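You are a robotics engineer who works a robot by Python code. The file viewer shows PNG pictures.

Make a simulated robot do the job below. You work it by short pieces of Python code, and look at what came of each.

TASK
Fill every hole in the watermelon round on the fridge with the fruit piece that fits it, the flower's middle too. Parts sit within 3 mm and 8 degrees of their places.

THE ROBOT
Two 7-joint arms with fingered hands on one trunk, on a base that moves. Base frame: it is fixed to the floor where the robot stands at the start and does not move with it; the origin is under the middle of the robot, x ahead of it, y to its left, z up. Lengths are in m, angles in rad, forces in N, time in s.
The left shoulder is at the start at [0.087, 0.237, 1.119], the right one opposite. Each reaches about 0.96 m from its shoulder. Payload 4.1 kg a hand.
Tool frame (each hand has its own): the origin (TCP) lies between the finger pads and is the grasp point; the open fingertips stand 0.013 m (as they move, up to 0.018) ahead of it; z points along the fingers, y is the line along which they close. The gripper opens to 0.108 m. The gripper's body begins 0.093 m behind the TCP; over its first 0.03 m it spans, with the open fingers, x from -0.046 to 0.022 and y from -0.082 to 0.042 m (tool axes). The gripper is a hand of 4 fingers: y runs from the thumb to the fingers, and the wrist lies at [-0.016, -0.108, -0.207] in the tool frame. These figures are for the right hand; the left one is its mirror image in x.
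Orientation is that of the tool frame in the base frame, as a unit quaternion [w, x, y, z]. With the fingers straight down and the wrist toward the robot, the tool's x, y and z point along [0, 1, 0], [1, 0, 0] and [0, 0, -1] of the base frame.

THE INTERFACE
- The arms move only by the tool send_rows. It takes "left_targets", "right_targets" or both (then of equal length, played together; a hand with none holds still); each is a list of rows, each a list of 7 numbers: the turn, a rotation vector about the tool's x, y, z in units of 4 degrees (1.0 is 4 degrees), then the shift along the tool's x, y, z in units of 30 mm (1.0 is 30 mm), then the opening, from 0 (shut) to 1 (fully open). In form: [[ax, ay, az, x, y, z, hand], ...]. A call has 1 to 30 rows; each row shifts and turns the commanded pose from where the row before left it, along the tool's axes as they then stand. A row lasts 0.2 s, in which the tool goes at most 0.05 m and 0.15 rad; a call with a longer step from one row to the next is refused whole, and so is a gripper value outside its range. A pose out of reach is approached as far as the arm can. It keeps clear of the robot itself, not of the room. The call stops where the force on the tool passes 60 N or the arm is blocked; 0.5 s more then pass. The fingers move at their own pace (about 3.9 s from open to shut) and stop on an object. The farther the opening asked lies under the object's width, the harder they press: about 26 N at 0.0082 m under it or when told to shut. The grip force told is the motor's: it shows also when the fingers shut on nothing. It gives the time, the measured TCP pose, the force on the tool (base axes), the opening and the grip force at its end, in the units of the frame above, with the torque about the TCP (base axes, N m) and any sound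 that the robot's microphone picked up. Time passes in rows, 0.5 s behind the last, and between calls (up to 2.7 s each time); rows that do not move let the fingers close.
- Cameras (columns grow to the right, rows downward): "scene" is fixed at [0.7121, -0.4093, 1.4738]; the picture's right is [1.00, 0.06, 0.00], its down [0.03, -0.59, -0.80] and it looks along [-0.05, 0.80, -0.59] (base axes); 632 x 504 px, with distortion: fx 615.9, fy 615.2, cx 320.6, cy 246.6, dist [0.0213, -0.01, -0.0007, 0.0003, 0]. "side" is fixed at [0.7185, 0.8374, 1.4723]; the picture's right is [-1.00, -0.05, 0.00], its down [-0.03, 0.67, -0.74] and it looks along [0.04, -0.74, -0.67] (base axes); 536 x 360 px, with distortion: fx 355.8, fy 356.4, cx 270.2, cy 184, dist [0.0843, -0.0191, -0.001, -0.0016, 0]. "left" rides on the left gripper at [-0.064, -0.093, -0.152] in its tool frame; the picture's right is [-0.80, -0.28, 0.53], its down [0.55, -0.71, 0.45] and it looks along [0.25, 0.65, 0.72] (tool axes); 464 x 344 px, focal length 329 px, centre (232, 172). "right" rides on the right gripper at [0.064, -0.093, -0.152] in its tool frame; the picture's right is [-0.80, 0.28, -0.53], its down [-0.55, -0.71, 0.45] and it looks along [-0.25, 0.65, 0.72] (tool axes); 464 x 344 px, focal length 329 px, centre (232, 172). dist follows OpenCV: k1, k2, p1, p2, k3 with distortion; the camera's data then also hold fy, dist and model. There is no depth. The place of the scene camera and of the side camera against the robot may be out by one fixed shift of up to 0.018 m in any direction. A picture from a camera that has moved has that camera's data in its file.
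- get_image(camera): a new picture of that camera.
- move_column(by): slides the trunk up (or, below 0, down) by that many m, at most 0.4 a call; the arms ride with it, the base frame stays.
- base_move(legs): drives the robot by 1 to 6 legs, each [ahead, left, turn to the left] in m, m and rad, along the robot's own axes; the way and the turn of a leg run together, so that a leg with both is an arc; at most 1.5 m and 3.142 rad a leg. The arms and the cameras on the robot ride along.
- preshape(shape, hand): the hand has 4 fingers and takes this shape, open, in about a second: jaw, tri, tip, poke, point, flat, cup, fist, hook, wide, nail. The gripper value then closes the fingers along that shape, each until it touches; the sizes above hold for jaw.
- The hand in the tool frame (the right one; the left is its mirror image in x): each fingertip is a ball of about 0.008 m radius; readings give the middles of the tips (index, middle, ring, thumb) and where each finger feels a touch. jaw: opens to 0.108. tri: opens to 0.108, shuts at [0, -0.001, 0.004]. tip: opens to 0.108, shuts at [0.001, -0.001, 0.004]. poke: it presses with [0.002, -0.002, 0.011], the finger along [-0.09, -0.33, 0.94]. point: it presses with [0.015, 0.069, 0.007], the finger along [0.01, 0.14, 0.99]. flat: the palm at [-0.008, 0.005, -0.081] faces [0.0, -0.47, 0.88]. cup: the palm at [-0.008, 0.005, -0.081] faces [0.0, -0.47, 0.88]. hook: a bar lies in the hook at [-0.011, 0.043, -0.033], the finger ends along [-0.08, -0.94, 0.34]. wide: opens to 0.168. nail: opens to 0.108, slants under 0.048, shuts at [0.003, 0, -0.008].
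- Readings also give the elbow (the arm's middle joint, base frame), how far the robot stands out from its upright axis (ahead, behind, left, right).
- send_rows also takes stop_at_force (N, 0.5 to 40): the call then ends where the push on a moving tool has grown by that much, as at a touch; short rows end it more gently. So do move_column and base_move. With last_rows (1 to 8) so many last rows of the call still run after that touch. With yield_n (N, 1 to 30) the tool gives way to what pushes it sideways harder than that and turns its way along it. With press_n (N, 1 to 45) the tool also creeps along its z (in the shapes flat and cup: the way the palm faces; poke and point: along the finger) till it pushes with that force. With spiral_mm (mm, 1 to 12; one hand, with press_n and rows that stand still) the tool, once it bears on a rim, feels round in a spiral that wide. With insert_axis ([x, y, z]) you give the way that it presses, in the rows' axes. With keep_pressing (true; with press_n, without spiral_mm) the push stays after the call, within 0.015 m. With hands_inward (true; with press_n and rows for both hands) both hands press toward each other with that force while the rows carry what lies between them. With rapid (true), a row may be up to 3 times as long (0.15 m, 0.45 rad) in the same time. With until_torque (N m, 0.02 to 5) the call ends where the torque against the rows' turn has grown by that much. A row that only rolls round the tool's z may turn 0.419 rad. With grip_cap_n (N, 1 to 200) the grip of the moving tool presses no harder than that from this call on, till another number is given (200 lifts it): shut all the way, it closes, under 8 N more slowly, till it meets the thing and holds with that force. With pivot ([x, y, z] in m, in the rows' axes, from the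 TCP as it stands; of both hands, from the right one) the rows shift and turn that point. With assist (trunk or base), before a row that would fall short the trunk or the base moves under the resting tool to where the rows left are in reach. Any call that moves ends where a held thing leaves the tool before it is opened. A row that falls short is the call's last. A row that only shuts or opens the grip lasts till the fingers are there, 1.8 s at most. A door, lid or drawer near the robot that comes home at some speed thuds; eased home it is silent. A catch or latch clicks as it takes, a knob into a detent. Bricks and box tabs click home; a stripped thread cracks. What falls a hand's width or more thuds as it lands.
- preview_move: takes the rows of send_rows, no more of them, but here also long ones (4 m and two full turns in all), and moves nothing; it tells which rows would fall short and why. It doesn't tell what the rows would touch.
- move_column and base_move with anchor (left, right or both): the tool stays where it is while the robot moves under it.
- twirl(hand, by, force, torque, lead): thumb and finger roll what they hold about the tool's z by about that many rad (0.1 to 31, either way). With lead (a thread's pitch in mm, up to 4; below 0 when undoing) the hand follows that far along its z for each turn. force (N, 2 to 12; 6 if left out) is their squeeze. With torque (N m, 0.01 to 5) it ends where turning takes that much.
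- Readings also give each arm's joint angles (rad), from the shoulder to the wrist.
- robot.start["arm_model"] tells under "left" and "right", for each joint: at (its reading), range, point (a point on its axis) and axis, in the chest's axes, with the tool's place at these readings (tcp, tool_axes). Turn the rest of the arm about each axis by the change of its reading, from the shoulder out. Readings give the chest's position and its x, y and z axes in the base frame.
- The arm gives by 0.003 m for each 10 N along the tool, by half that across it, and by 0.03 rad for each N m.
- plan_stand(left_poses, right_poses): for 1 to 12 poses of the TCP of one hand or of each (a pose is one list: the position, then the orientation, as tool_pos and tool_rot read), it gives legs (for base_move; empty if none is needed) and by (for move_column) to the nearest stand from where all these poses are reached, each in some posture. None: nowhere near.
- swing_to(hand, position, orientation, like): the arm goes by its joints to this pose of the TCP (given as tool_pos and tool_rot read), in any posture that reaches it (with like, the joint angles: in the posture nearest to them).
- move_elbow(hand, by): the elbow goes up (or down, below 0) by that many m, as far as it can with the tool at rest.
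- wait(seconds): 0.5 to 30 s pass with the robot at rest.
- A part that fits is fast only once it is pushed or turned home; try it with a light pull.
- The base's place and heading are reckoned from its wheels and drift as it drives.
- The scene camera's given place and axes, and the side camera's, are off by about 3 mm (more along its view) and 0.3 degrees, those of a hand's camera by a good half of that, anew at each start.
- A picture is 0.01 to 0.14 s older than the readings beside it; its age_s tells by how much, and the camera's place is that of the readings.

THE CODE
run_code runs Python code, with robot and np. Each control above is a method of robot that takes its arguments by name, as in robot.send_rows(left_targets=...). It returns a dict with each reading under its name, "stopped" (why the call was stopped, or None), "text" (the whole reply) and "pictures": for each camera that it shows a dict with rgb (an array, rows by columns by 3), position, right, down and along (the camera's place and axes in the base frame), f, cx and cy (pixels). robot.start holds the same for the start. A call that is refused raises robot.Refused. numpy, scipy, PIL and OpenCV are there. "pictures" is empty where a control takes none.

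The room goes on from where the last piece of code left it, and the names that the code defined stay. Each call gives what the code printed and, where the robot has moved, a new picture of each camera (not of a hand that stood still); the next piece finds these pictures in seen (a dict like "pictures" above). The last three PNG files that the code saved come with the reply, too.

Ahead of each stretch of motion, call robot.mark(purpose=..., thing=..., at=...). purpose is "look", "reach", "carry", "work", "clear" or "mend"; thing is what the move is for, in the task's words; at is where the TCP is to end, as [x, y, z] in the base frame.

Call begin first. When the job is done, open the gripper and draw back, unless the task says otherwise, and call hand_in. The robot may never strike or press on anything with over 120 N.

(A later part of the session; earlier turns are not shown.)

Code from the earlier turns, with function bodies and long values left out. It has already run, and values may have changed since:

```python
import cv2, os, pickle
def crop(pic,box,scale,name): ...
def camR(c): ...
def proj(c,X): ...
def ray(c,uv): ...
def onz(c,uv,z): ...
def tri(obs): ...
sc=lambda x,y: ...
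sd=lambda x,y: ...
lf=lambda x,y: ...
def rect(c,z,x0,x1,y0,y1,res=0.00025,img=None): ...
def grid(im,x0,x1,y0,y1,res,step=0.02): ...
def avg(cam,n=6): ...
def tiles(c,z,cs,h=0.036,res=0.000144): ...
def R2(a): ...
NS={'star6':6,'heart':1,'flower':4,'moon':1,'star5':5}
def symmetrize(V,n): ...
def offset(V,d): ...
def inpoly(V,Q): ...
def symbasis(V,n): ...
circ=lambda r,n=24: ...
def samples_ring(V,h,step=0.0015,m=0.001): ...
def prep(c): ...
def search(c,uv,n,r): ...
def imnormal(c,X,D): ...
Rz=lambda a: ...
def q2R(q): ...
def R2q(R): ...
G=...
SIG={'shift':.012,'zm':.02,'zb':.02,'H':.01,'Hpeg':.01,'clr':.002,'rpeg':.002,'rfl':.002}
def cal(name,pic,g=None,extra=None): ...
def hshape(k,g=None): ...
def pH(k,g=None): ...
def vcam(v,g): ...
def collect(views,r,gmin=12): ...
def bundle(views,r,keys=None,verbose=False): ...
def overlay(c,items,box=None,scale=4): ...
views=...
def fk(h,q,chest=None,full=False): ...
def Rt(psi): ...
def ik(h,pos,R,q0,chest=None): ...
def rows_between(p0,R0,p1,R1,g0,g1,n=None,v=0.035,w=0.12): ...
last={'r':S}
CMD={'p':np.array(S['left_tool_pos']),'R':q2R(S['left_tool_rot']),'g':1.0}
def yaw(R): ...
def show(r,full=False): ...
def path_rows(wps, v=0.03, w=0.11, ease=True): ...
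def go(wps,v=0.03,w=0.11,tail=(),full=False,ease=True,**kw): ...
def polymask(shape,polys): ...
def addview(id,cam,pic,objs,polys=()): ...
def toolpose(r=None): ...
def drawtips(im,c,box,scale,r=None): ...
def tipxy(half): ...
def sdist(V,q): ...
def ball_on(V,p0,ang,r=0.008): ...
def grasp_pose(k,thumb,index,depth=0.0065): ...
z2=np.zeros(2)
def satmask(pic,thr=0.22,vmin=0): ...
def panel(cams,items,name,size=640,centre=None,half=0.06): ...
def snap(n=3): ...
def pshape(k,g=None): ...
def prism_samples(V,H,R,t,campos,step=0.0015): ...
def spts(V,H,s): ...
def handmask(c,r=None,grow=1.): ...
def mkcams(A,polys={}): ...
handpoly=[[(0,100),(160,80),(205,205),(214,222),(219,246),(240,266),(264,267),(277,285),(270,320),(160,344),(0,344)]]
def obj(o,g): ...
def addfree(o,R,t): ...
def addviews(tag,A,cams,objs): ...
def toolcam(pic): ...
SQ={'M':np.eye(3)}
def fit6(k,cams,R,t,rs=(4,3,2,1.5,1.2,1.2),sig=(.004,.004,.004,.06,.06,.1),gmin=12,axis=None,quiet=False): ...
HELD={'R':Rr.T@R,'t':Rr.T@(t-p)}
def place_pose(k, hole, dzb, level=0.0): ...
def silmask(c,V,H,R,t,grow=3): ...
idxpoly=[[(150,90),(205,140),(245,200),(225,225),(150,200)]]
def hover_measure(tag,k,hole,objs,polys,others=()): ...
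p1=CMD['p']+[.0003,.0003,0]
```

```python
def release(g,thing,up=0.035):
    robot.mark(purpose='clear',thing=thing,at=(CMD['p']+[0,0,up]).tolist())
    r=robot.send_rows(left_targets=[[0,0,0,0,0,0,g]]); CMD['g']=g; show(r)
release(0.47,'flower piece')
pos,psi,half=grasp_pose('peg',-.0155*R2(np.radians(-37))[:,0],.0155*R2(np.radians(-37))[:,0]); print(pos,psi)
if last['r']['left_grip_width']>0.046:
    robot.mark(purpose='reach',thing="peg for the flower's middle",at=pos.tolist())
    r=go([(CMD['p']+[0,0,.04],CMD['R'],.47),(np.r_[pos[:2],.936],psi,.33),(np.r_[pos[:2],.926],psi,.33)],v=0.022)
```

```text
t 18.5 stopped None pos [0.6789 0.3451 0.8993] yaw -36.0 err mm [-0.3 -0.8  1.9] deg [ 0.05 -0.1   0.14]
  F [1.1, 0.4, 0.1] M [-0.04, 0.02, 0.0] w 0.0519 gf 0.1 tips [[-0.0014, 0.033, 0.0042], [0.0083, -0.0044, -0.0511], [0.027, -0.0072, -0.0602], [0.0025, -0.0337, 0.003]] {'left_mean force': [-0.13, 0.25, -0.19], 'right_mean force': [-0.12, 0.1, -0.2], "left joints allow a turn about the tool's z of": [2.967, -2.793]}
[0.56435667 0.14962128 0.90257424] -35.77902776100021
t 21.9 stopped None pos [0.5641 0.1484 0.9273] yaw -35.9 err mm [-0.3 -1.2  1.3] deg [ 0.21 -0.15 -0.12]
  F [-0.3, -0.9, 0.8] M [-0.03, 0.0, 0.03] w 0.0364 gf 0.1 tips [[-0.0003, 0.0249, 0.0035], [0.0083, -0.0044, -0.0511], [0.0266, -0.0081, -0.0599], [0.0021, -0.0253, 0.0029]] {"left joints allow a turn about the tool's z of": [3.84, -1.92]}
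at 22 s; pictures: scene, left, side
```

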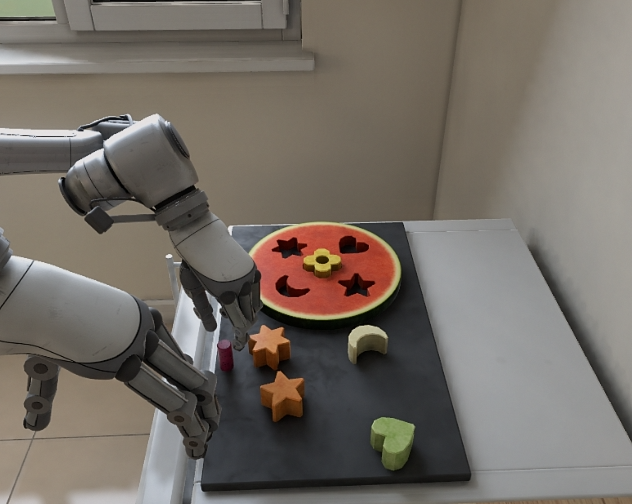

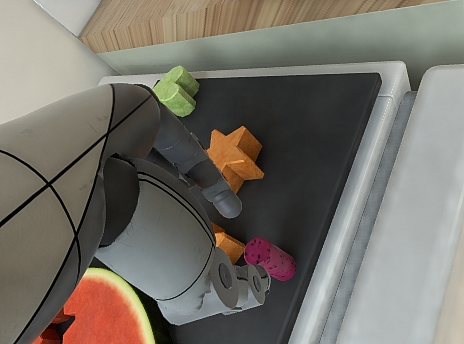

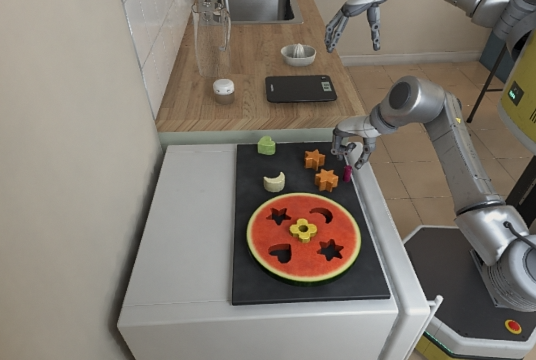

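```python
A5=snap()
hp5=[[(0,100),(160,80),(215,160),(246,205),(235,222),(218,215),(222,246),(240,263),(266,263),(275,285),(268,315),(160,344),(0,344)]]
v=addview('l5','left',A5['left'],['p_peg','p_star5','p_heart'],hp5)
for r in (3,2,1.5,1.2): bundle(views,r)
print({k:G[k].round(4) for k in ('v_l5','cam_left','p_peg','zb','zm','Hpeg','rpeg','h_flower')}); p,Rr=toolcam(A5['left']); print('tool',p,(p-CMD['p'])*1e3)
cams=mkcams(A5,{'left':hp5}); cams[0]=('left',vcam(v,G),cams[0][2])
panel(cams,[obj('p_peg',G)+('p',)],'a.png',half=.05)
def seated(k,cams,name=None,hole=None):
    h=G['h_'+k] if hole is None else hole; R=Rz(h[2]);t=np.r_[h[:2],G['zb']+pH(k)]; key='Hpeg' if k=='peg' else 'H'; H0=G[key].copy()
    G[key]=np.array([t[2]-(G['zm'][0] if k!='peg' else G['zb'][0]+G['H'][0])])
    try:
        R1,t1=fit6(k,cams,R,t,rs=(3,2,1.5,1.2,1.2),quiet=True)
        if name: panel(cams,[(pshape(k),pH(k),R1,t1,'p')],name,half=.05)
    finally: G[key]=H0
    print('seated',k,'off mm',((t1-t)*1e3).round(1),'dyaw %.1f'%((np.degrees(np.arctan2(R1[1,0],R1[0,0])-h[2])+180)%360-180),'lean',np.degrees(R1[:2,2]).round(1)); return R1,t1
Rf,tf=seated('flower',cams[1:],'b.png')
FLOFF=tf[:2]-G['h_flower'][:2]
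```

```text
{'v_l5': array([-0.0002,  0.0004,  0.0001,  0.0002,  0.0005, -0.0001]), 'cam_left': array([-0.0004,  0.0004, -0.0006,  0.0016, -0.0029,  0.0015]), 'p_peg': array([ 0.5636,  0.1493, -0.    ]), 'zb': array([0.8654]), 'zm': array([0.8837]), 'Hpeg': array([0.0398]), 'rpeg': array([0.0092]), 'h_flower': array([0.6777, 0.3449, 0.1009])}
tool [0.56422489 0.14777097 0.92724934] [-0.13178457 -1.85030577  1.24934174]
seated flower off mm [ 0.6  0.6 -0.1] dyaw -0.1 lean [-0.3 -0.9]
at 22 s; pictures: a.png, b.png
```

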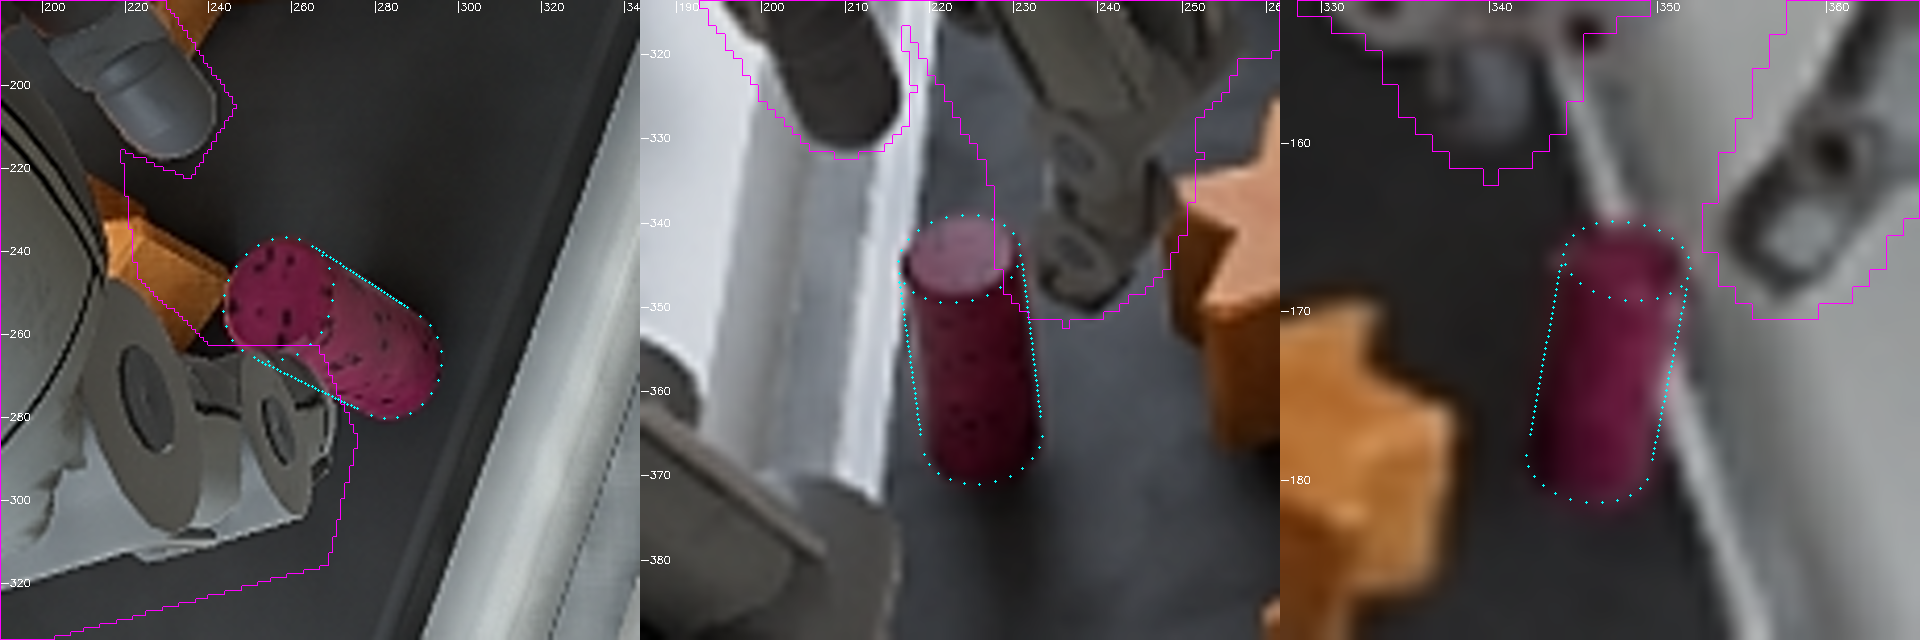

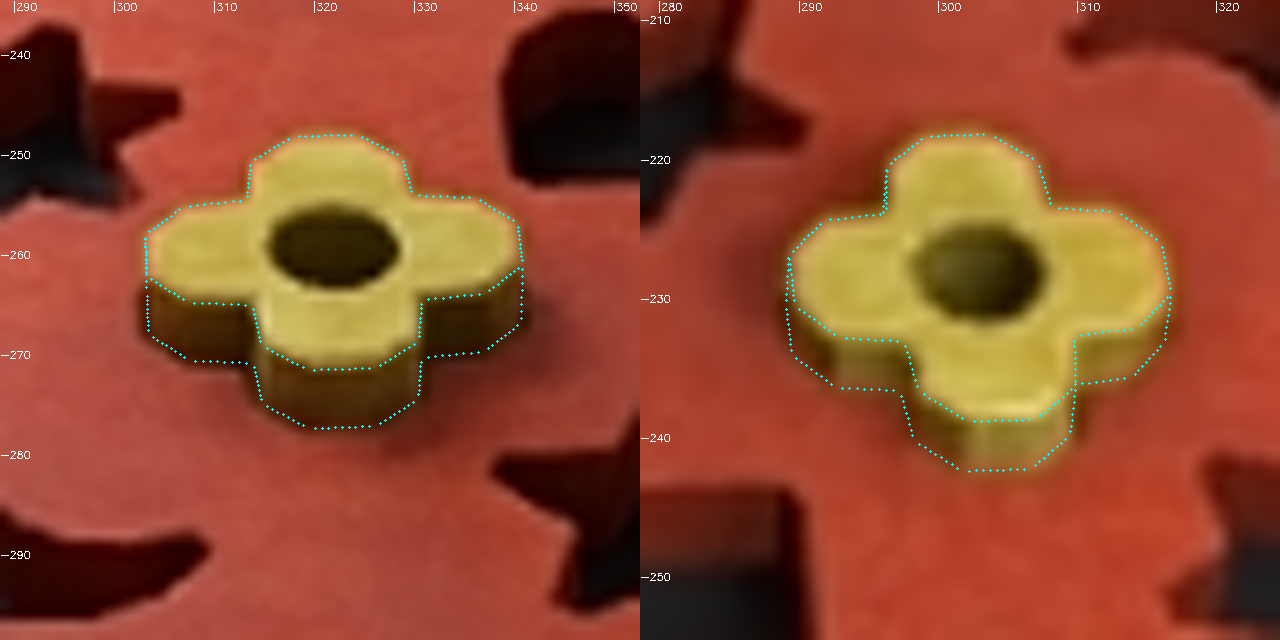

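```python
r=go([(np.array([.5642,.1500,.9012]),CMD['R'],.27)],v=0.01)
def now():
    pic=robot.get_image(camera='left')['pictures']['left']; p,Rr=toolcam(pic); print('tool',p.round(4),'-cmd',((p-CMD['p'])*1e3).round(1),'yaw %.1f'%yaw(Rr)); return p,Rr
A6=snap(); p,Rr=now()
hp6=[[(0,100),(160,80),(215,165),(243,205),(235,222),(216,222),(219,246),(240,260),(262,260),(273,280),(268,315),(160,344),(0,344)]]
cams=mkcams(A6,{'left':hp6}); V,H,R,t=obj('p_peg',G); print('peg in tool',Rr.T@(t-p)); panel(cams,[(V,H,R,t,'p')],'a.png',half=.04)
```

```text
t 23.2 stopped None pos [0.5634 0.1481 0.8999] yaw -36.0 err mm [-0.8 -1.9 -1.3] deg [ 0.    0.   -0.22]
  F [0.4, 0.7, -0.8] M [0.02, 0.02, -0.01] w 0.0293 gf 0.1 tips [[-0.0014, 0.0208, 0.0037], [0.0083, -0.0044, -0.0511], [0.0277, -0.0081, -0.0605], [0.0012, -0.022, 0.0033]] {"left joints allow a turn about the tool's z of": [3.84, -1.92]}
tool [0.5646 0.1475 0.9017] -cmd [ 0.4 -2.5  0.5] yaw -36.0
peg in tool [ 0.00081623 -0.00185377 -0.00345103]
at 23 s; pictures: scene, left, side, a.png
```

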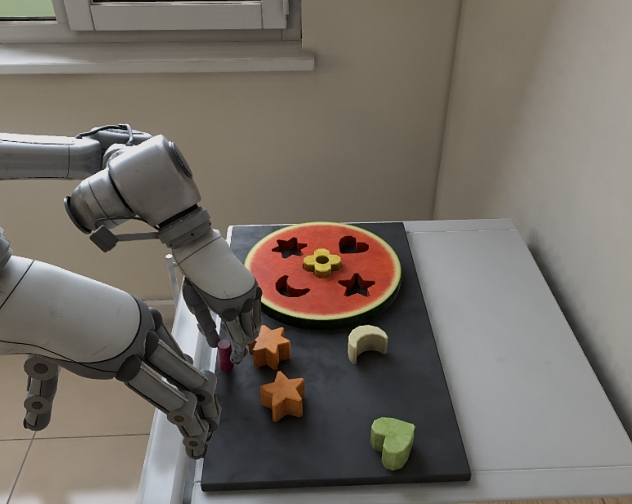

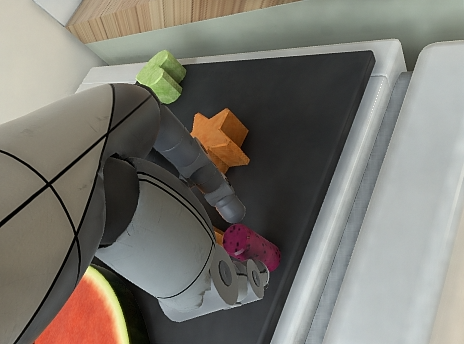

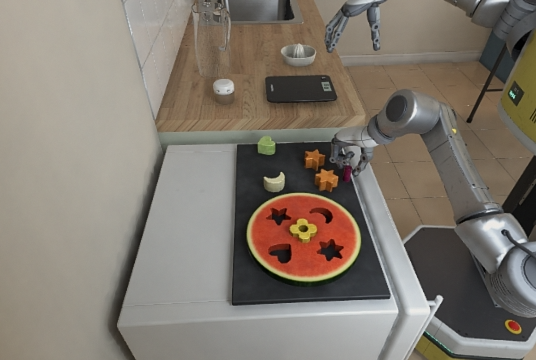

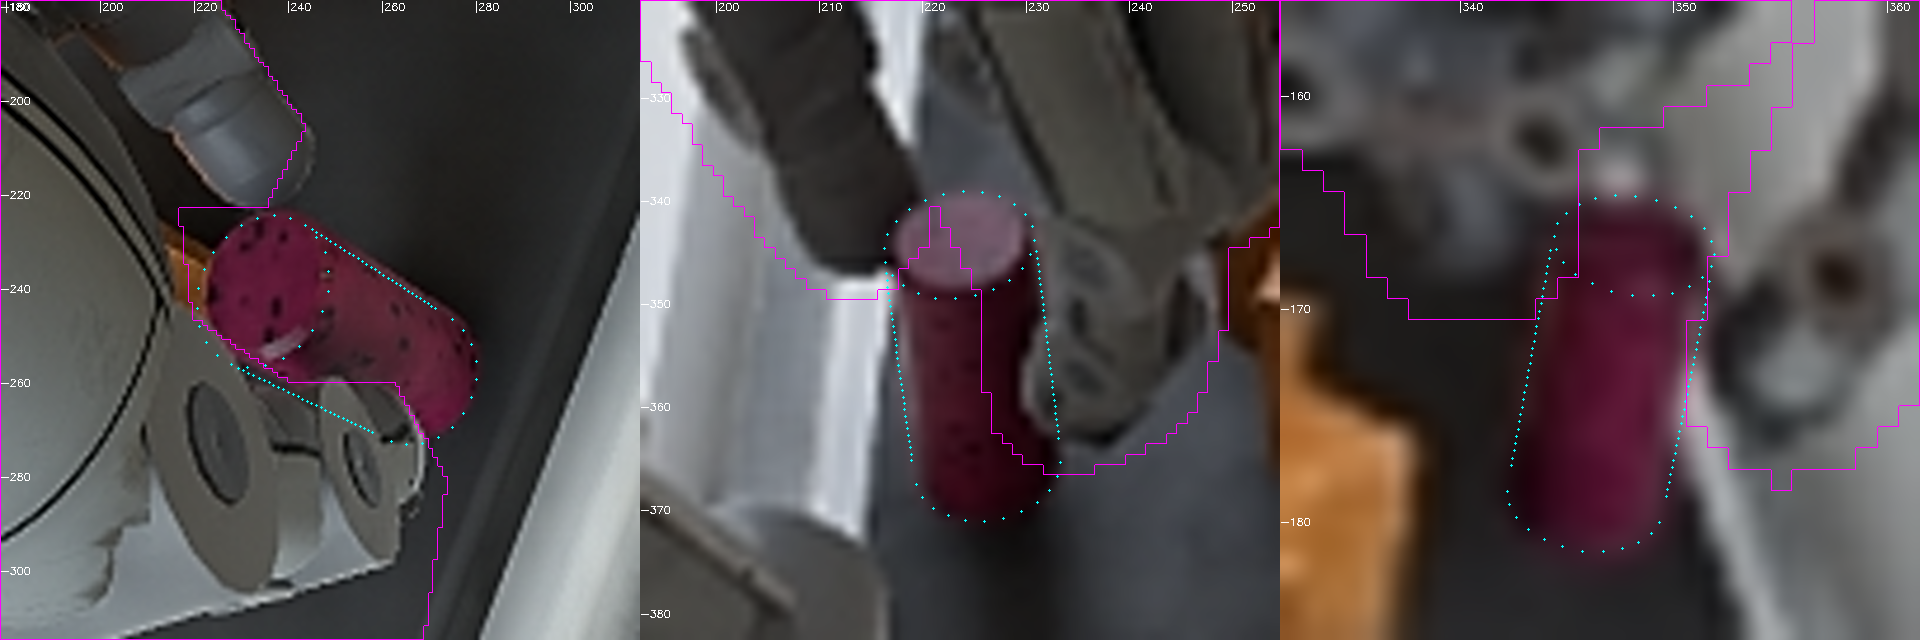

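```python
r=go([(CMD['p']+CMD['R']@[.0011,-.0006,0],CMD['R'],.24)],tail=[0,0],grip_cap_n=7)
A7=snap(); p,Rr=now()
hp7=[[(0,100),(160,80),(215,165),(216,222),(219,246),(240,254),(262,252),(274,270),(268,315),(160,344),(0,344)]]
cams=mkcams(A7,{'left':hp7}); V,H,R,t=obj('p_peg',G); R,t=fit6('peg',cams,R,t,axis=Rr[:,1],sig=(.003,.003,.001,.05,.05,1e-4)); print('peg in tool',Rr.T@(t-p)); panel(cams,[(V,H,R@SQ['M'],t,'p')],'a.png',half=.04)
```

```text
t 25.1 stopped None pos [0.5643 0.1501 0.9006] yaw -36.0 err mm [-0.1 -1.1 -0.6] deg [ 0.    0.   -0.22]
  F [1.5, -0.8, -0.3] M [0.03, 0.02, -0.02] w 0.0139 gf 6.6 tips [[-0.0013, 0.0132, 0.0046], [0.0085, -0.0033, -0.0595], [0.027, -0.0072, -0.068], [-0.0006, -0.016, 0.0031]] {'left_mean force': [-0.05, 0.11, -0.2], 'left_touch': [[-0.0002, 0.0072, 0.0036], None, None, [-0.0001, -0.0103, 0.003]], 'right_mean force': [-0.03, -0.05, -0.15], "left joints allow a turn about the tool's z of": [3.84, -1.92]}
tool [0.5645 0.1497 0.9017] -cmd [ 0.1 -1.6  0.5] yaw -35.9
fit peg ['left', 'scene', 'side'] top [0.5627 0.1493 0.9052] bottom [0.5632 0.1489 0.8654] yaw 0.0 lean [-0.7  0.5] sq [-0.01  -0.01  -0.006] res [(44, 0.11), (21, 0.29), (28, 0.09)] sd [0.4 0.2 0.5 0.5 0.8 0. ]
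peg in tool [-0.00130491 -0.00118533 -0.00344789]
at 25 s; pictures: scene, left, side, a.png
```

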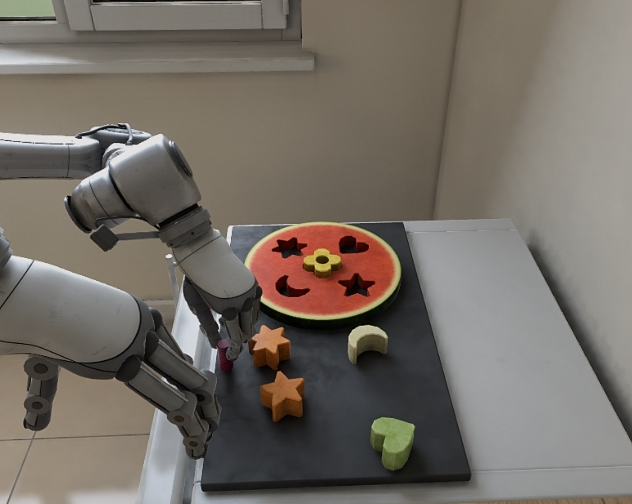

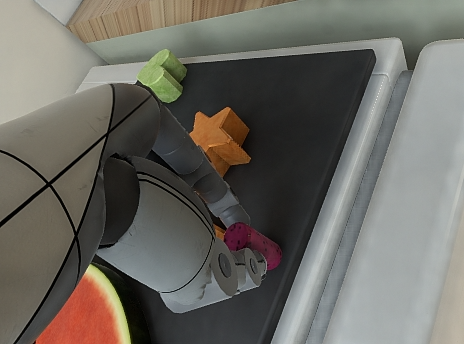

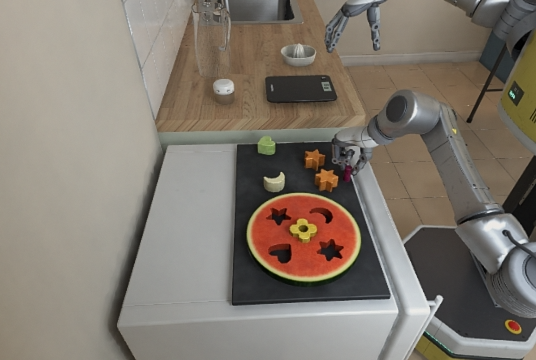

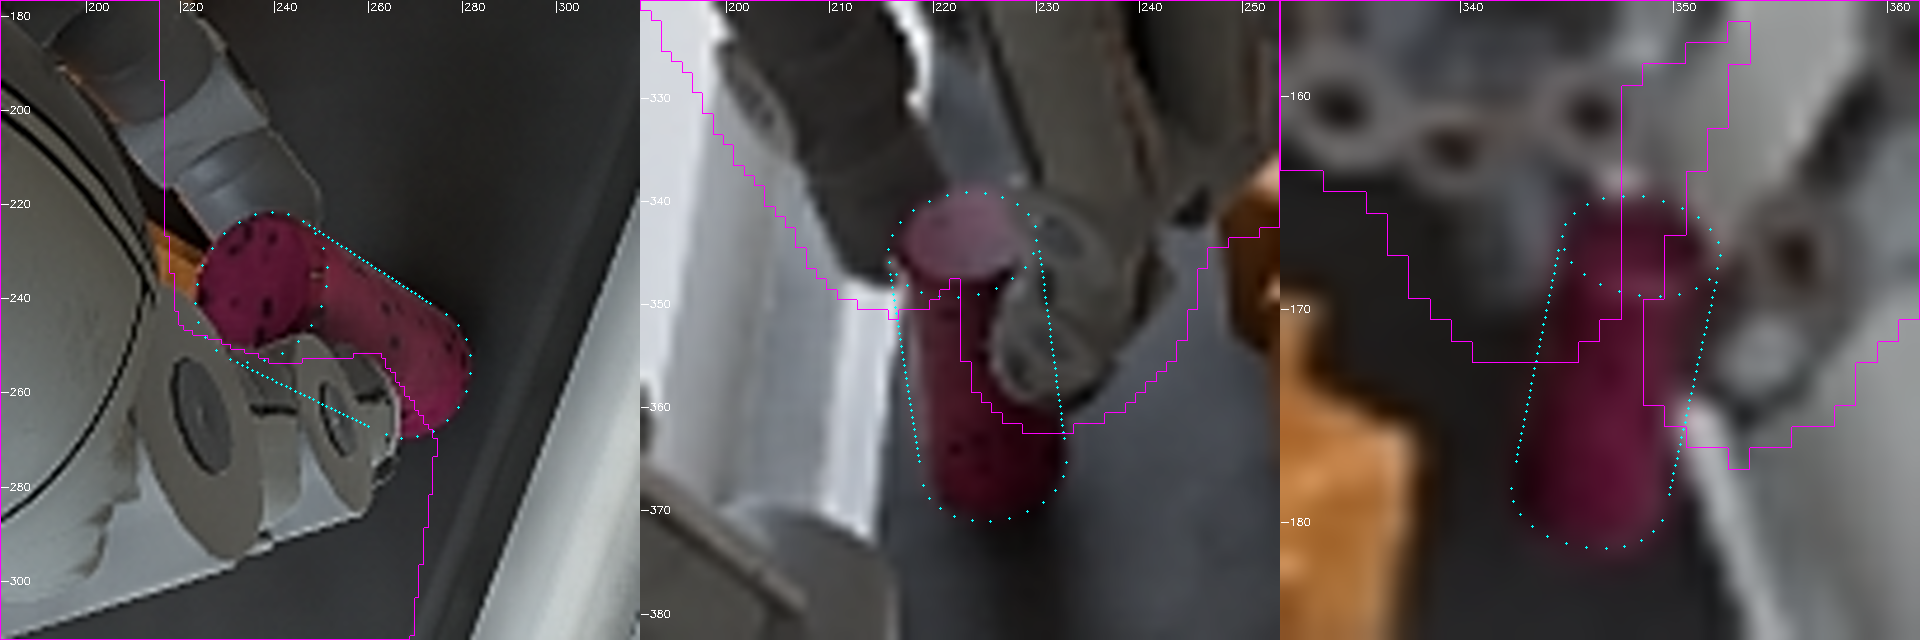

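```python
HELD.update(R=Rr.T@R,t=Rr.T@(t-p))
hole=np.r_[G['h_flower'][:2]+FLOFF,0.]
pp,Rp=place_pose('peg',hole,0.0113+0.005); print(pp,yaw(Rp)); pp+=[.0003,.0008,-.0004]
robot.mark(purpose='carry',thing="peg for the flower's middle",at=(pp-[0,0,.027]).tolist())
p0=CMD['p'].copy()
r=go([(p0+[0,0,.052],CMD['R'],0),(np.r_[pp[:2],p0[2]+.055],Rp,0),(pp,Rp,0)],v=0.02)
A8=snap(); p,Rr=now()
```

```text
[0.67967386 0.34621517 0.93630861] -35.9163938516947
t 29.0 stopped None pos [0.6804 0.3472 0.9363] yaw -36.0 err mm [0.4 0.2 0.4] deg [ 0.    0.   -0.08]
  F [-0.6, 0.2, -0.5] M [-0.01, 0.0, -0.01] w 0.0132 gf 6.9 tips [[-0.0013, 0.0132, 0.0046], [0.0092, -0.0018, -0.0628], [0.0269, -0.0041, -0.0713], [-0.0006, -0.016, 0.0031]] {'left_touch': [[-0.0002, 0.008, 0.0042], None, None, [0.0003, -0.0091, 0.0025]], "left joints allow a turn about the tool's z of": [2.793, -3.316]}
tool [0.6798 0.3455 0.9359] -cmd [-0.2 -1.6 -0. ] yaw -36.1
at 29 s; pictures: scene, left, side
```

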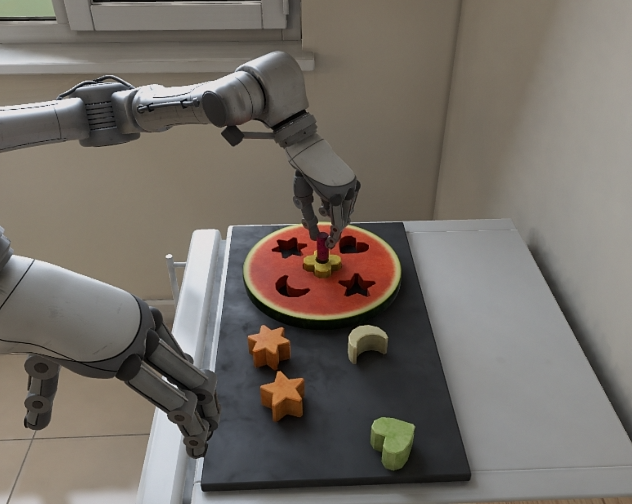

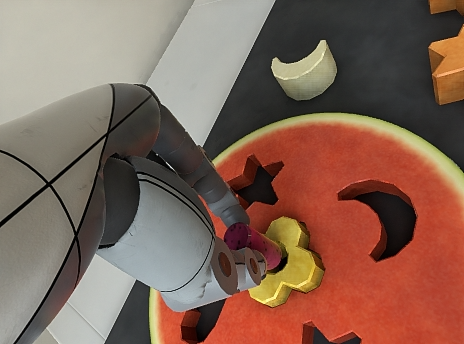

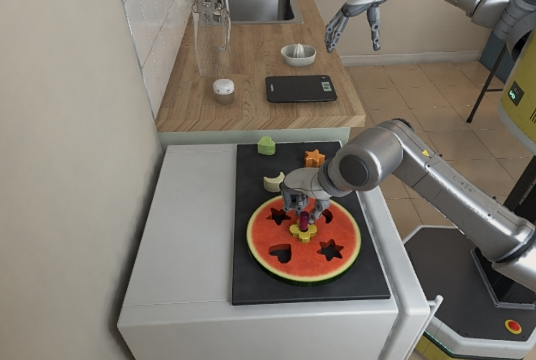

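```python
flo=(pshape('flower'),.0113,Rz(G['h_flower'][2]),np.r_[hole[:2],G['zb']+G['H']])
A8,cams,R,t=hover_measure('8','peg',hole,['h_moon','h_star5','h_star6','p_moon','p_star6'],hp7,[flo])
c2=[(n,c,m&silmask(c,pshape('peg'),pH('peg'),R,t,2)) for n,c,m in cams]
Rf,tf=seated('flower',c2)
print('peg bottom - flower top',((t-R[:,2]*pH('peg')-tf)*1e3).round(1))
panel(cams,[(pshape('peg'),pH('peg'),R,t,'p'),(circ(G['rfl'][0]),.02,Rf,tf,'c'),(pshape('flower'),.02,Rf,tf,'c')],'a.png',half=.035,centre=tf+[0,0,.01])
```

```text
view corr [-0.0008  0.0002 -0.0007  0.0004  0.0015  0.0013] cam [-0.0003  0.0005 -0.001   0.0019 -0.0027  0.0018] zm [0.88379372] tool-cmd [-0.2 -1.6 -0. ]
fit peg ['scene', 'side'] top [0.6791 0.3458 0.9344] bottom [0.6782 0.3456 0.8947] yaw -1.2 lean [1.3 0.2] sq [-0.034 -0.002  0.005] res [(39, 0.13), (31, 0.2)] sd [0.5 1.7 0.9 3.  1.1 5.6]
fit peg ['left', 'scene', 'side'] top [0.6796 0.3458 0.9347] bottom [0.6776 0.3456 0.895 ] yaw -0.3 lean [2.8 0.3] sq [-0.    -0.     0.011] res [(40, 0.59), (38, 0.15), (29, 0.18)] sd [0.5 0.3 0.8 0.7 1.  5.5]
hole [0.6783 0.3455 0.    ] bottom-hole mm [-0.7  0.1 11.2] dyaw -0.3
held [ 0.0002 -0.0004  0.0012]
seated flower off mm [ 0.7  0.6 -0.2] dyaw 0.3 lean [-0.3 -0.4]
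peg bottom - flower top [-0.4  0.2 -0.1]
at 29 s; pictures: a.png
```

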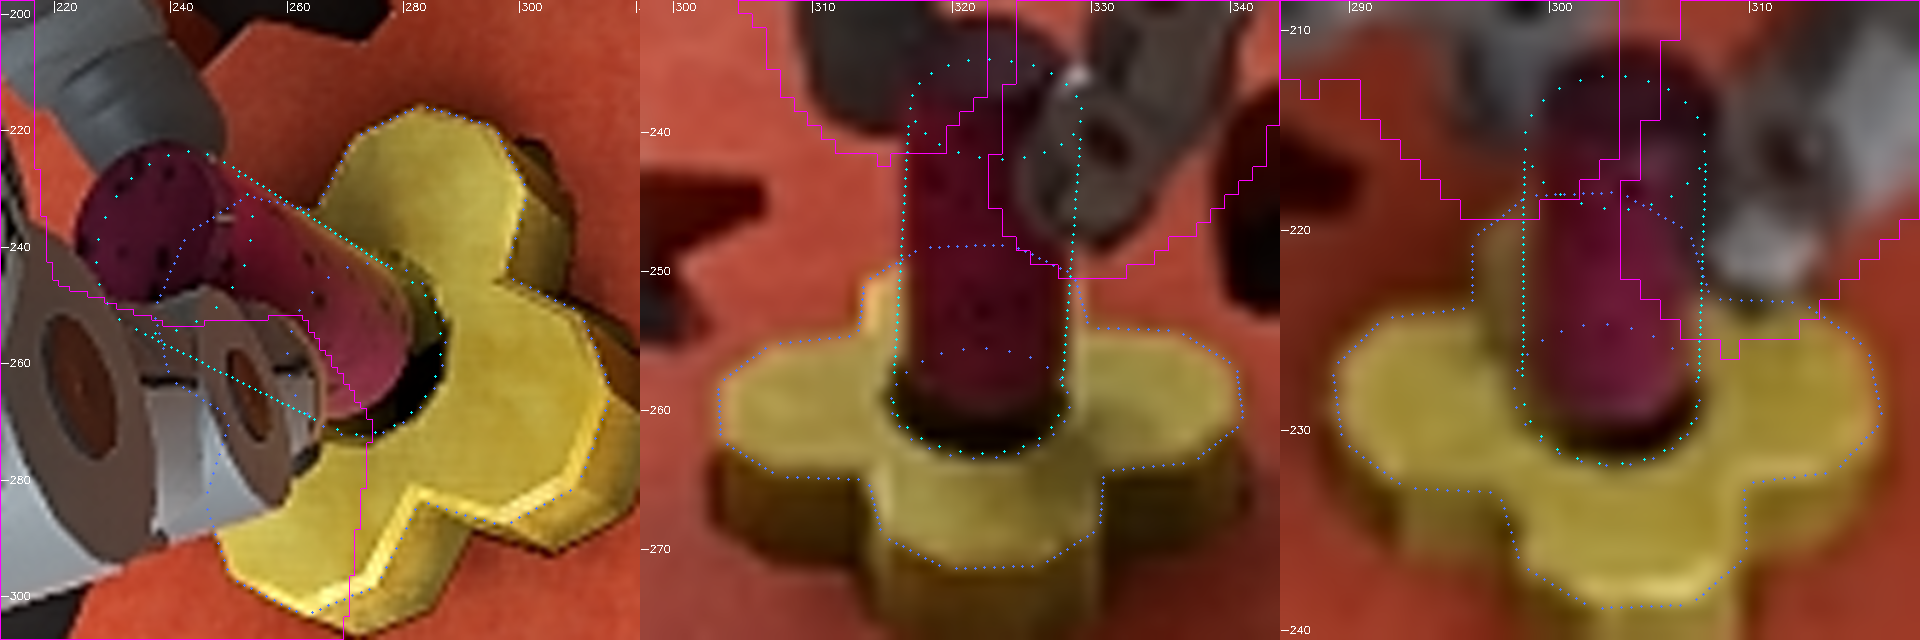

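```python
v=[x for x in views if x['id']=='l8'][0]; v['mask']&=polymask((344,464),[[(150,80),(205,140),(252,215),(225,230),(150,200)]])
for r_ in (1.5,1.2): bundle(views,r_)
cams=mkcams(A8,{'left':hp7}); cams[0]=('left',vcam(v,G),cams[0][2]); print(G['v_l8'].round(4))
p,Rr=toolcam(A8['left']); t=p+Rr@[-.0013,-.0012,-.0034]; R=np.eye(3)
for cc in (cams[1:],cams): R1,t1=fit6('peg',cc,R,t,rs=(1.6,1.2,1.2),axis=Rr[:,1],sig=(.002,.002,.001,.03,.03,1e-4))
c2=[(n,c,m&silmask(c,pshape('peg'),pH('peg'),R1,t1,1)) for n,c,m in cams]
Rf,tf=seated('flower',c2)
print('peg bottom - flower top',((t1-R1[:,2]*pH('peg')-tf)*1e3).round(1))
panel(cams,[(pshape('peg'),pH('peg'),R1,t1,'p'),(circ(G['rfl'][0]),.02,Rf,tf,'c'),(pshape('flower'),.02,Rf,tf,'c')],'a.png',half=.035,centre=tf+[0,0,.01])
```

```text
[-0.0008  0.0002 -0.0007  0.0004  0.0015  0.0012]
fit peg ['scene', 'side'] top [0.6787 0.3454 0.9398] bottom [0.6788 0.3454 0.9   ] yaw 0.0 lean [-0.1  0.1] sq [-0.063 -0.006 -0.005] res [(34, 0.1), (26, 0.21)] sd [0.5 0.9 0.6 1.5 1.1 0. ]
fit peg ['left', 'scene', 'side'] top [0.6788 0.3457 0.9398] bottom [0.6787 0.3453 0.9   ] yaw -0.0 lean [0.1 0.5] sq [-0.051 -0.009 -0.004] res [(42, 0.16), (34, 0.13), (25, 0.18)] sd [0.4 0.2 0.4 0.5 0.7 0. ]
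seated flower off mm [ 0.7  0.7 -0.1] dyaw 0.4 lean [-0.3 -0.3]
peg bottom - flower top [ 0.7 -0.   4.9]
at 29 s; pictures: a.png
```

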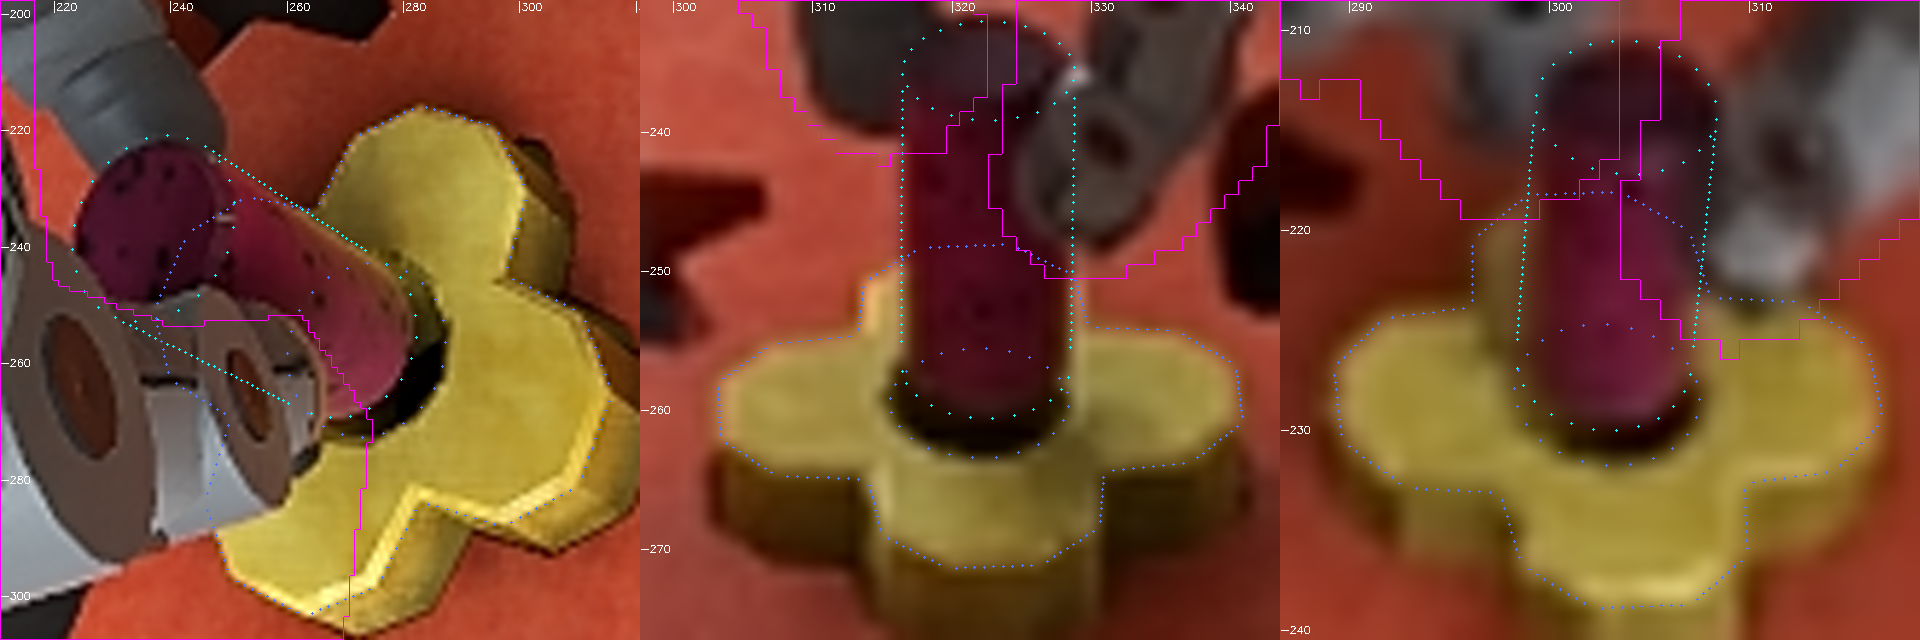

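```python
p1=CMD['p']+[-.0005,0,0]
r=go([(p1-[0,0,.002],CMD['R'],0),(p1-[0,0,.027],CMD['R'],0)],v=0.002,stop_at_force=2.5)
now()
```

```text
t 32.7 stopped None pos [0.6796 0.3467 0.9084] yaw -36.0 err mm [ 0.1 -0.3 -0.5] deg [ 0.    0.   -0.08]
  F [-0.4, 0.1, -0.3] M [-0.01, -0.02, -0.02] w 0.0144 gf 6.8 tips [[-0.0013, 0.0132, 0.0046], [0.0092, -0.0018, -0.0628], [0.0269, -0.0041, -0.0713], [-0.0006, -0.016, 0.0031]] {'left_touch': [[0.0, 0.0081, 0.003], None, None, [0.0009, -0.0092, 0.0026]], "left joints allow a turn about the tool's z of": [2.967, -2.793]}
tool [0.6816 0.3463 0.9098] -cmd [ 2.1 -0.7  0.9] yaw -36.0
at 33 s; pictures: scene, left, side
```

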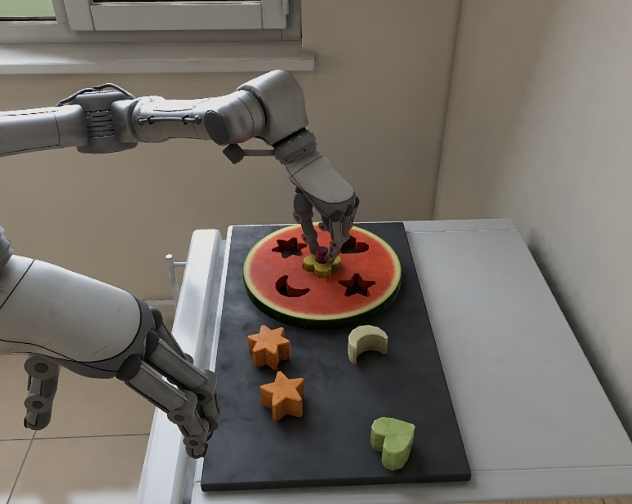

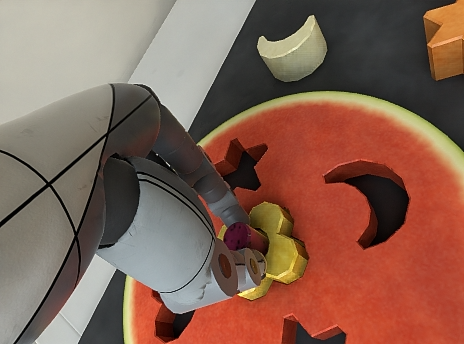

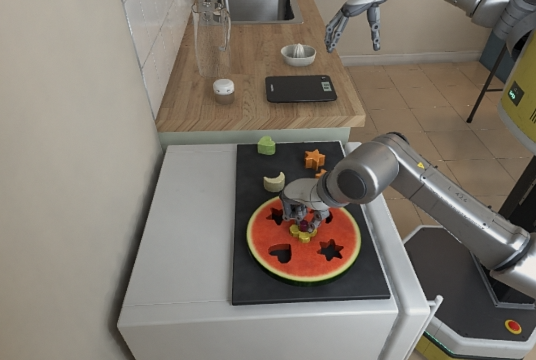

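```python
for k in list(SIG):
    if k.startswith('v_'): SIG[k]=np.r_[[.0007]*3,[.0015]*3]
_addview=addview if '_addview' not in globals() else _addview
def addview(id,cam,pic,objs,polys=()):
    v=_addview(id,cam,pic,objs,polys)
    if 'v_'+id in SIG: SIG['v_'+id]=np.r_[[.0007]*3,[.0015]*3]
    return v
release(0.3,"peg for the flower's middle")
V=offset(hshape('star6'),-.002)
pos,psi,half=grasp_pose('star6',ball_on(V,z2,210),ball_on(V,z2,30),depth=.006); print(pos,psi,half)
if last['r']['left_grip_width']>0.028:
    robot.mark(purpose='reach',thing="six-pointed star piece",at=pos.tolist())
    r=go([(CMD['p']+[0,0,.035],CMD['R'],.32),(np.r_[pos[:2]+[0,.001],.938],psi,.49),(np.r_[pos[:2]+[0,.001],.922],psi,.49)],v=0.022)
```

```text
t 34.4 stopped None pos [0.6796 0.3467 0.9086] yaw -36.0 err mm [ 0.1 -0.3 -0.3] deg [ 0.    0.   -0.08]
  F [-0.7, -0.4, 0.4] M [0.01, -0.02, 0.0] w 0.0324 gf 0.0 tips [[0.0002, 0.0238, 0.005], [0.0081, -0.0026, -0.0519], [0.0271, -0.0078, -0.0595], [0.0024, -0.0239, 0.0032]] {'left_mean force': [0.14, -0.17, 0.03], 'right_mean force': [0.04, -0.03, 0.1], "left joints allow a turn about the tool's z of": [2.967, -2.793]}
[0.61738739 0.17171189 0.89290936] 26.464544597070503 0.02499999999999896
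t 38.3 stopped None pos [0.618  0.1723 0.922 ] yaw 26.5 err mm [ 0.6 -0.4  0. ] deg [ 0.1  -0.06  0.04]
  F [-0.1, -0.3, -0.1] M [0.0, 0.04, -0.02] w 0.0527 gf 0.0 tips [[0.0002, 0.0334, 0.0039], [0.009, -0.0042, -0.0517], [0.0271, -0.0078, -0.0595], [0.0024, -0.0346, 0.0021]] {"left joints allow a turn about the tool's z of": [4.712, -1.047]}
at 38 s; pictures: scene, left, side
```

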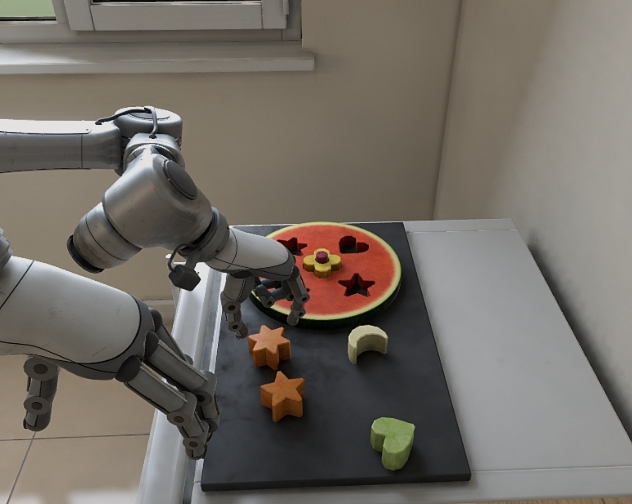

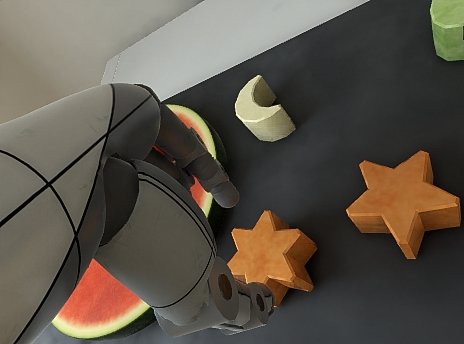

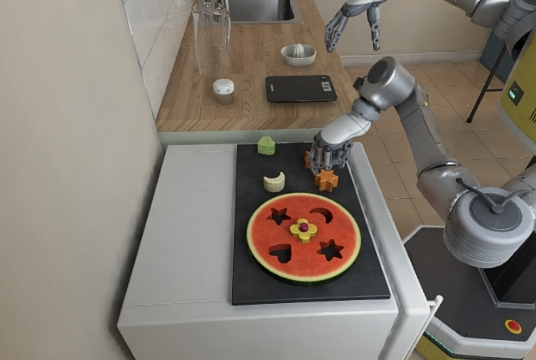

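```python
A9=snap(); p,Rr=now()
hp9=[[(0,100),(160,80),(215,155),(244,195),(232,214),(218,215),(222,250),(238,278),(266,279),(279,300),(274,325),(160,344),(0,344)]]
v=addview('l9','left',A9['left'],['p_star6','p_star5','p_moon'],hp9)
for r_ in (3,2,1.5,1.2): bundle(views,r_)
print({k:G[k].round(4) for k in ('v_l9','cam_left','p_star6','p_star5','zb','zm','clr','dc_star6','dc_star5')})
cams=mkcams(A9,{'left':hp9}); cams[0]=('left',vcam(v,G),cams[0][2])
panel(cams,[obj('p_star6',G)+('p',)],'a.png',half=.05)
Rg,tg=seated('peg',cams[1:],'b.png',hole=hole)
```

```text
tool [0.6179 0.1734 0.9221] -cmd [0.5 0.7 0.1] yaw 26.6
{'v_l9': array([ 0.    ,  0.0002, -0.0005, -0.0003, -0.0014, -0.0009]), 'cam_left': array([-0.0006,  0.0006, -0.001 ,  0.0022, -0.0036,  0.0019]), 'p_star6': array([ 0.6168,  0.1728, -0.1087]), 'p_star5': array([0.6448, 0.092 , 1.8738]), 'zb': array([0.8658]), 'zm': array([0.8841]), 'clr': array([0.0006]), 'dc_star6': array([0.0001]), 'dc_star5': array([0.0001])}
seated peg off mm [-1.2  0.5 -0.8] dyaw -0.3 lean [0.8 0.4]
at 38 s; pictures: a.png, b.png
```

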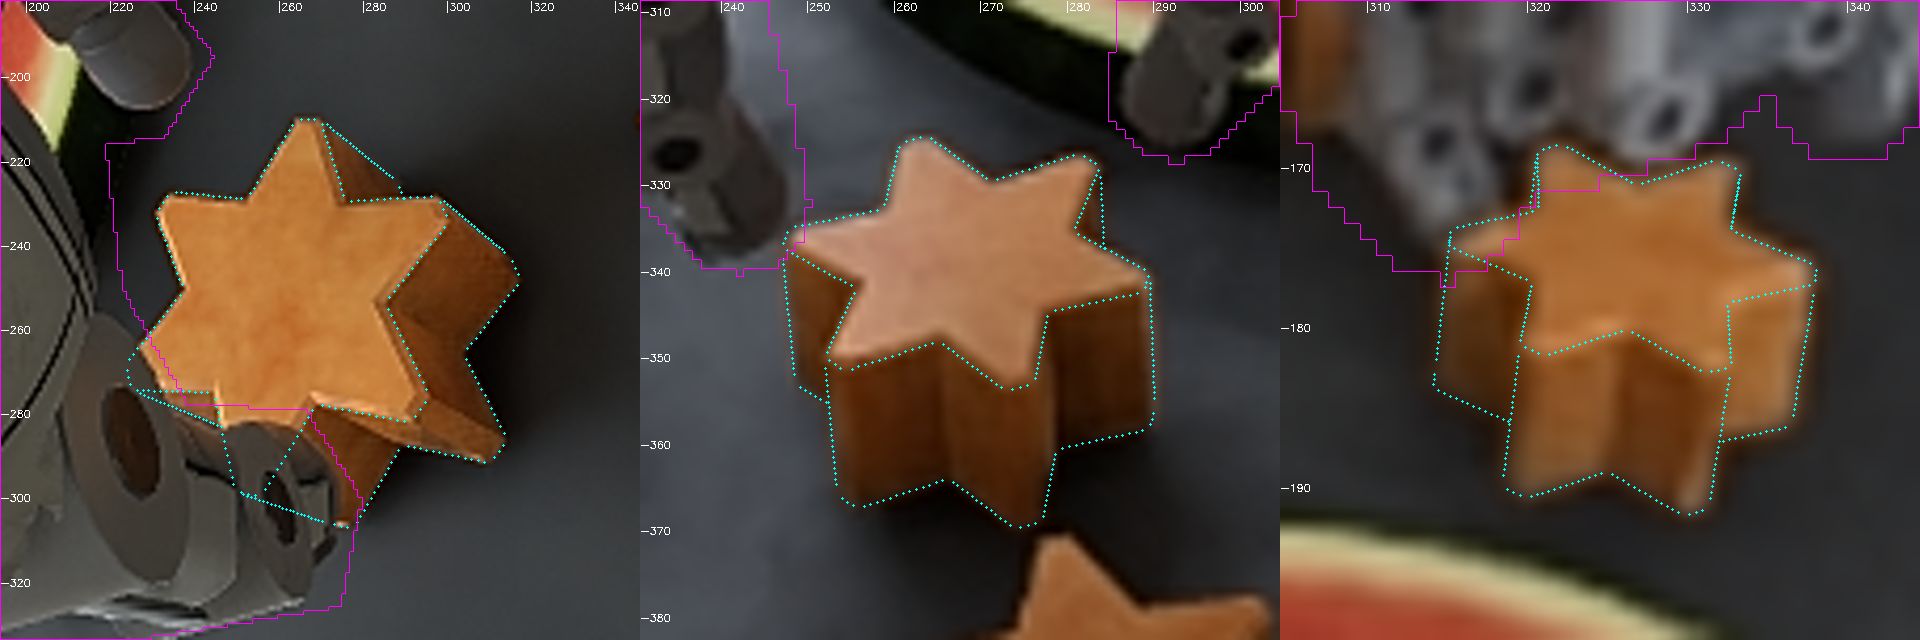

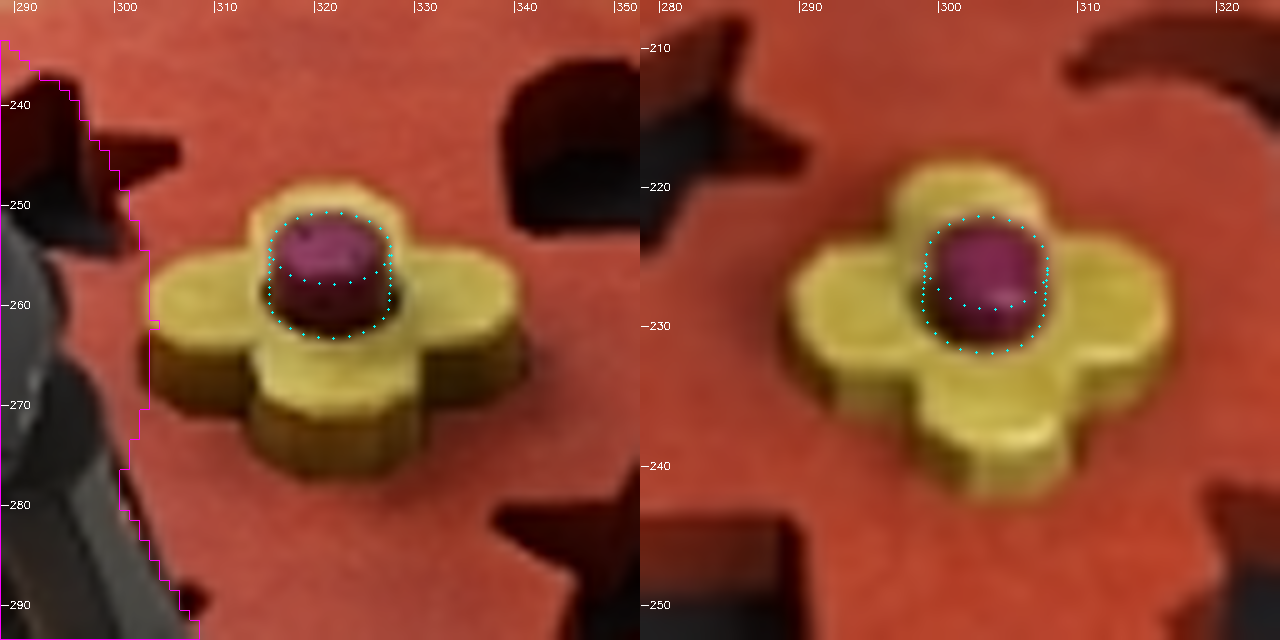

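```python
pos=np.r_[G['p_star6'][:2],.8930]-Rt(psi)@[-.0004,-.001,0]+[0,.0004,0]
r=go([(pos,psi,0.46)],v=0.012,tail=[0.46,0,0],grip_cap_n=8)
def held_measure(k,polys):
    A=snap(); p,Rr=now(); cams=mkcams(A,{'left':polys}); V,H,R,t=obj('p_'+k,G); R,t=fit6(k,cams,R,t,axis=Rr[:,1]); HELD.update(R=Rr.T@R,t=Rr.T@(t-p)); print('in tool',HELD['t'].round(4)); panel(cams,[(V,H,R@SQ['M'],t,'p')],'a.png',half=.05); return A
A10=held_measure('star6',handpoly)
```

```text
t 41.1 stopped None pos [0.6173 0.174  0.8936] yaw 26.5 err mm [-0.2 -0.   0.6] deg [ 0.1  -0.06  0.04]
  F [-0.9, 0.0, -0.6] M [0.01, 0.01, -0.04] w 0.0341 gf 7.8 tips [[0.0003, 0.0222, 0.0048], [0.0094, -0.0029, -0.0583], [0.0266, -0.0072, -0.0663], [0.0016, -0.0255, 0.003]] {'left_mean force': [-0.05, -0.1, 0.15], 'left_touch': [[0.0, 0.0179, 0.0038], None, None, [0.0022, -0.0204, 0.0034]], 'right_mean force': [-0.07, 0.0, -0.12], "left joints allow a turn about the tool's z of": [4.712, -1.047]}
tool [0.6181 0.1745 0.8938] -cmd [0.6 0.5 0.8] yaw 26.5
fit star6 ['left', 'scene', 'side'] top [0.6158 0.1734 0.896 ] bottom [0.616  0.1735 0.8664] yaw -5.5 lean [-0.5 -0.2] sq [-0.025  0.01  -0.003] res [(121, 0.16), (116, 0.27), (85, 0.31)] sd [0.1 0.2 0.3 0.4 0.3 0.2]
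in tool [-0.     -0.0026 -0.0022]
at 41 s; pictures: scene, left, side, a.png
```

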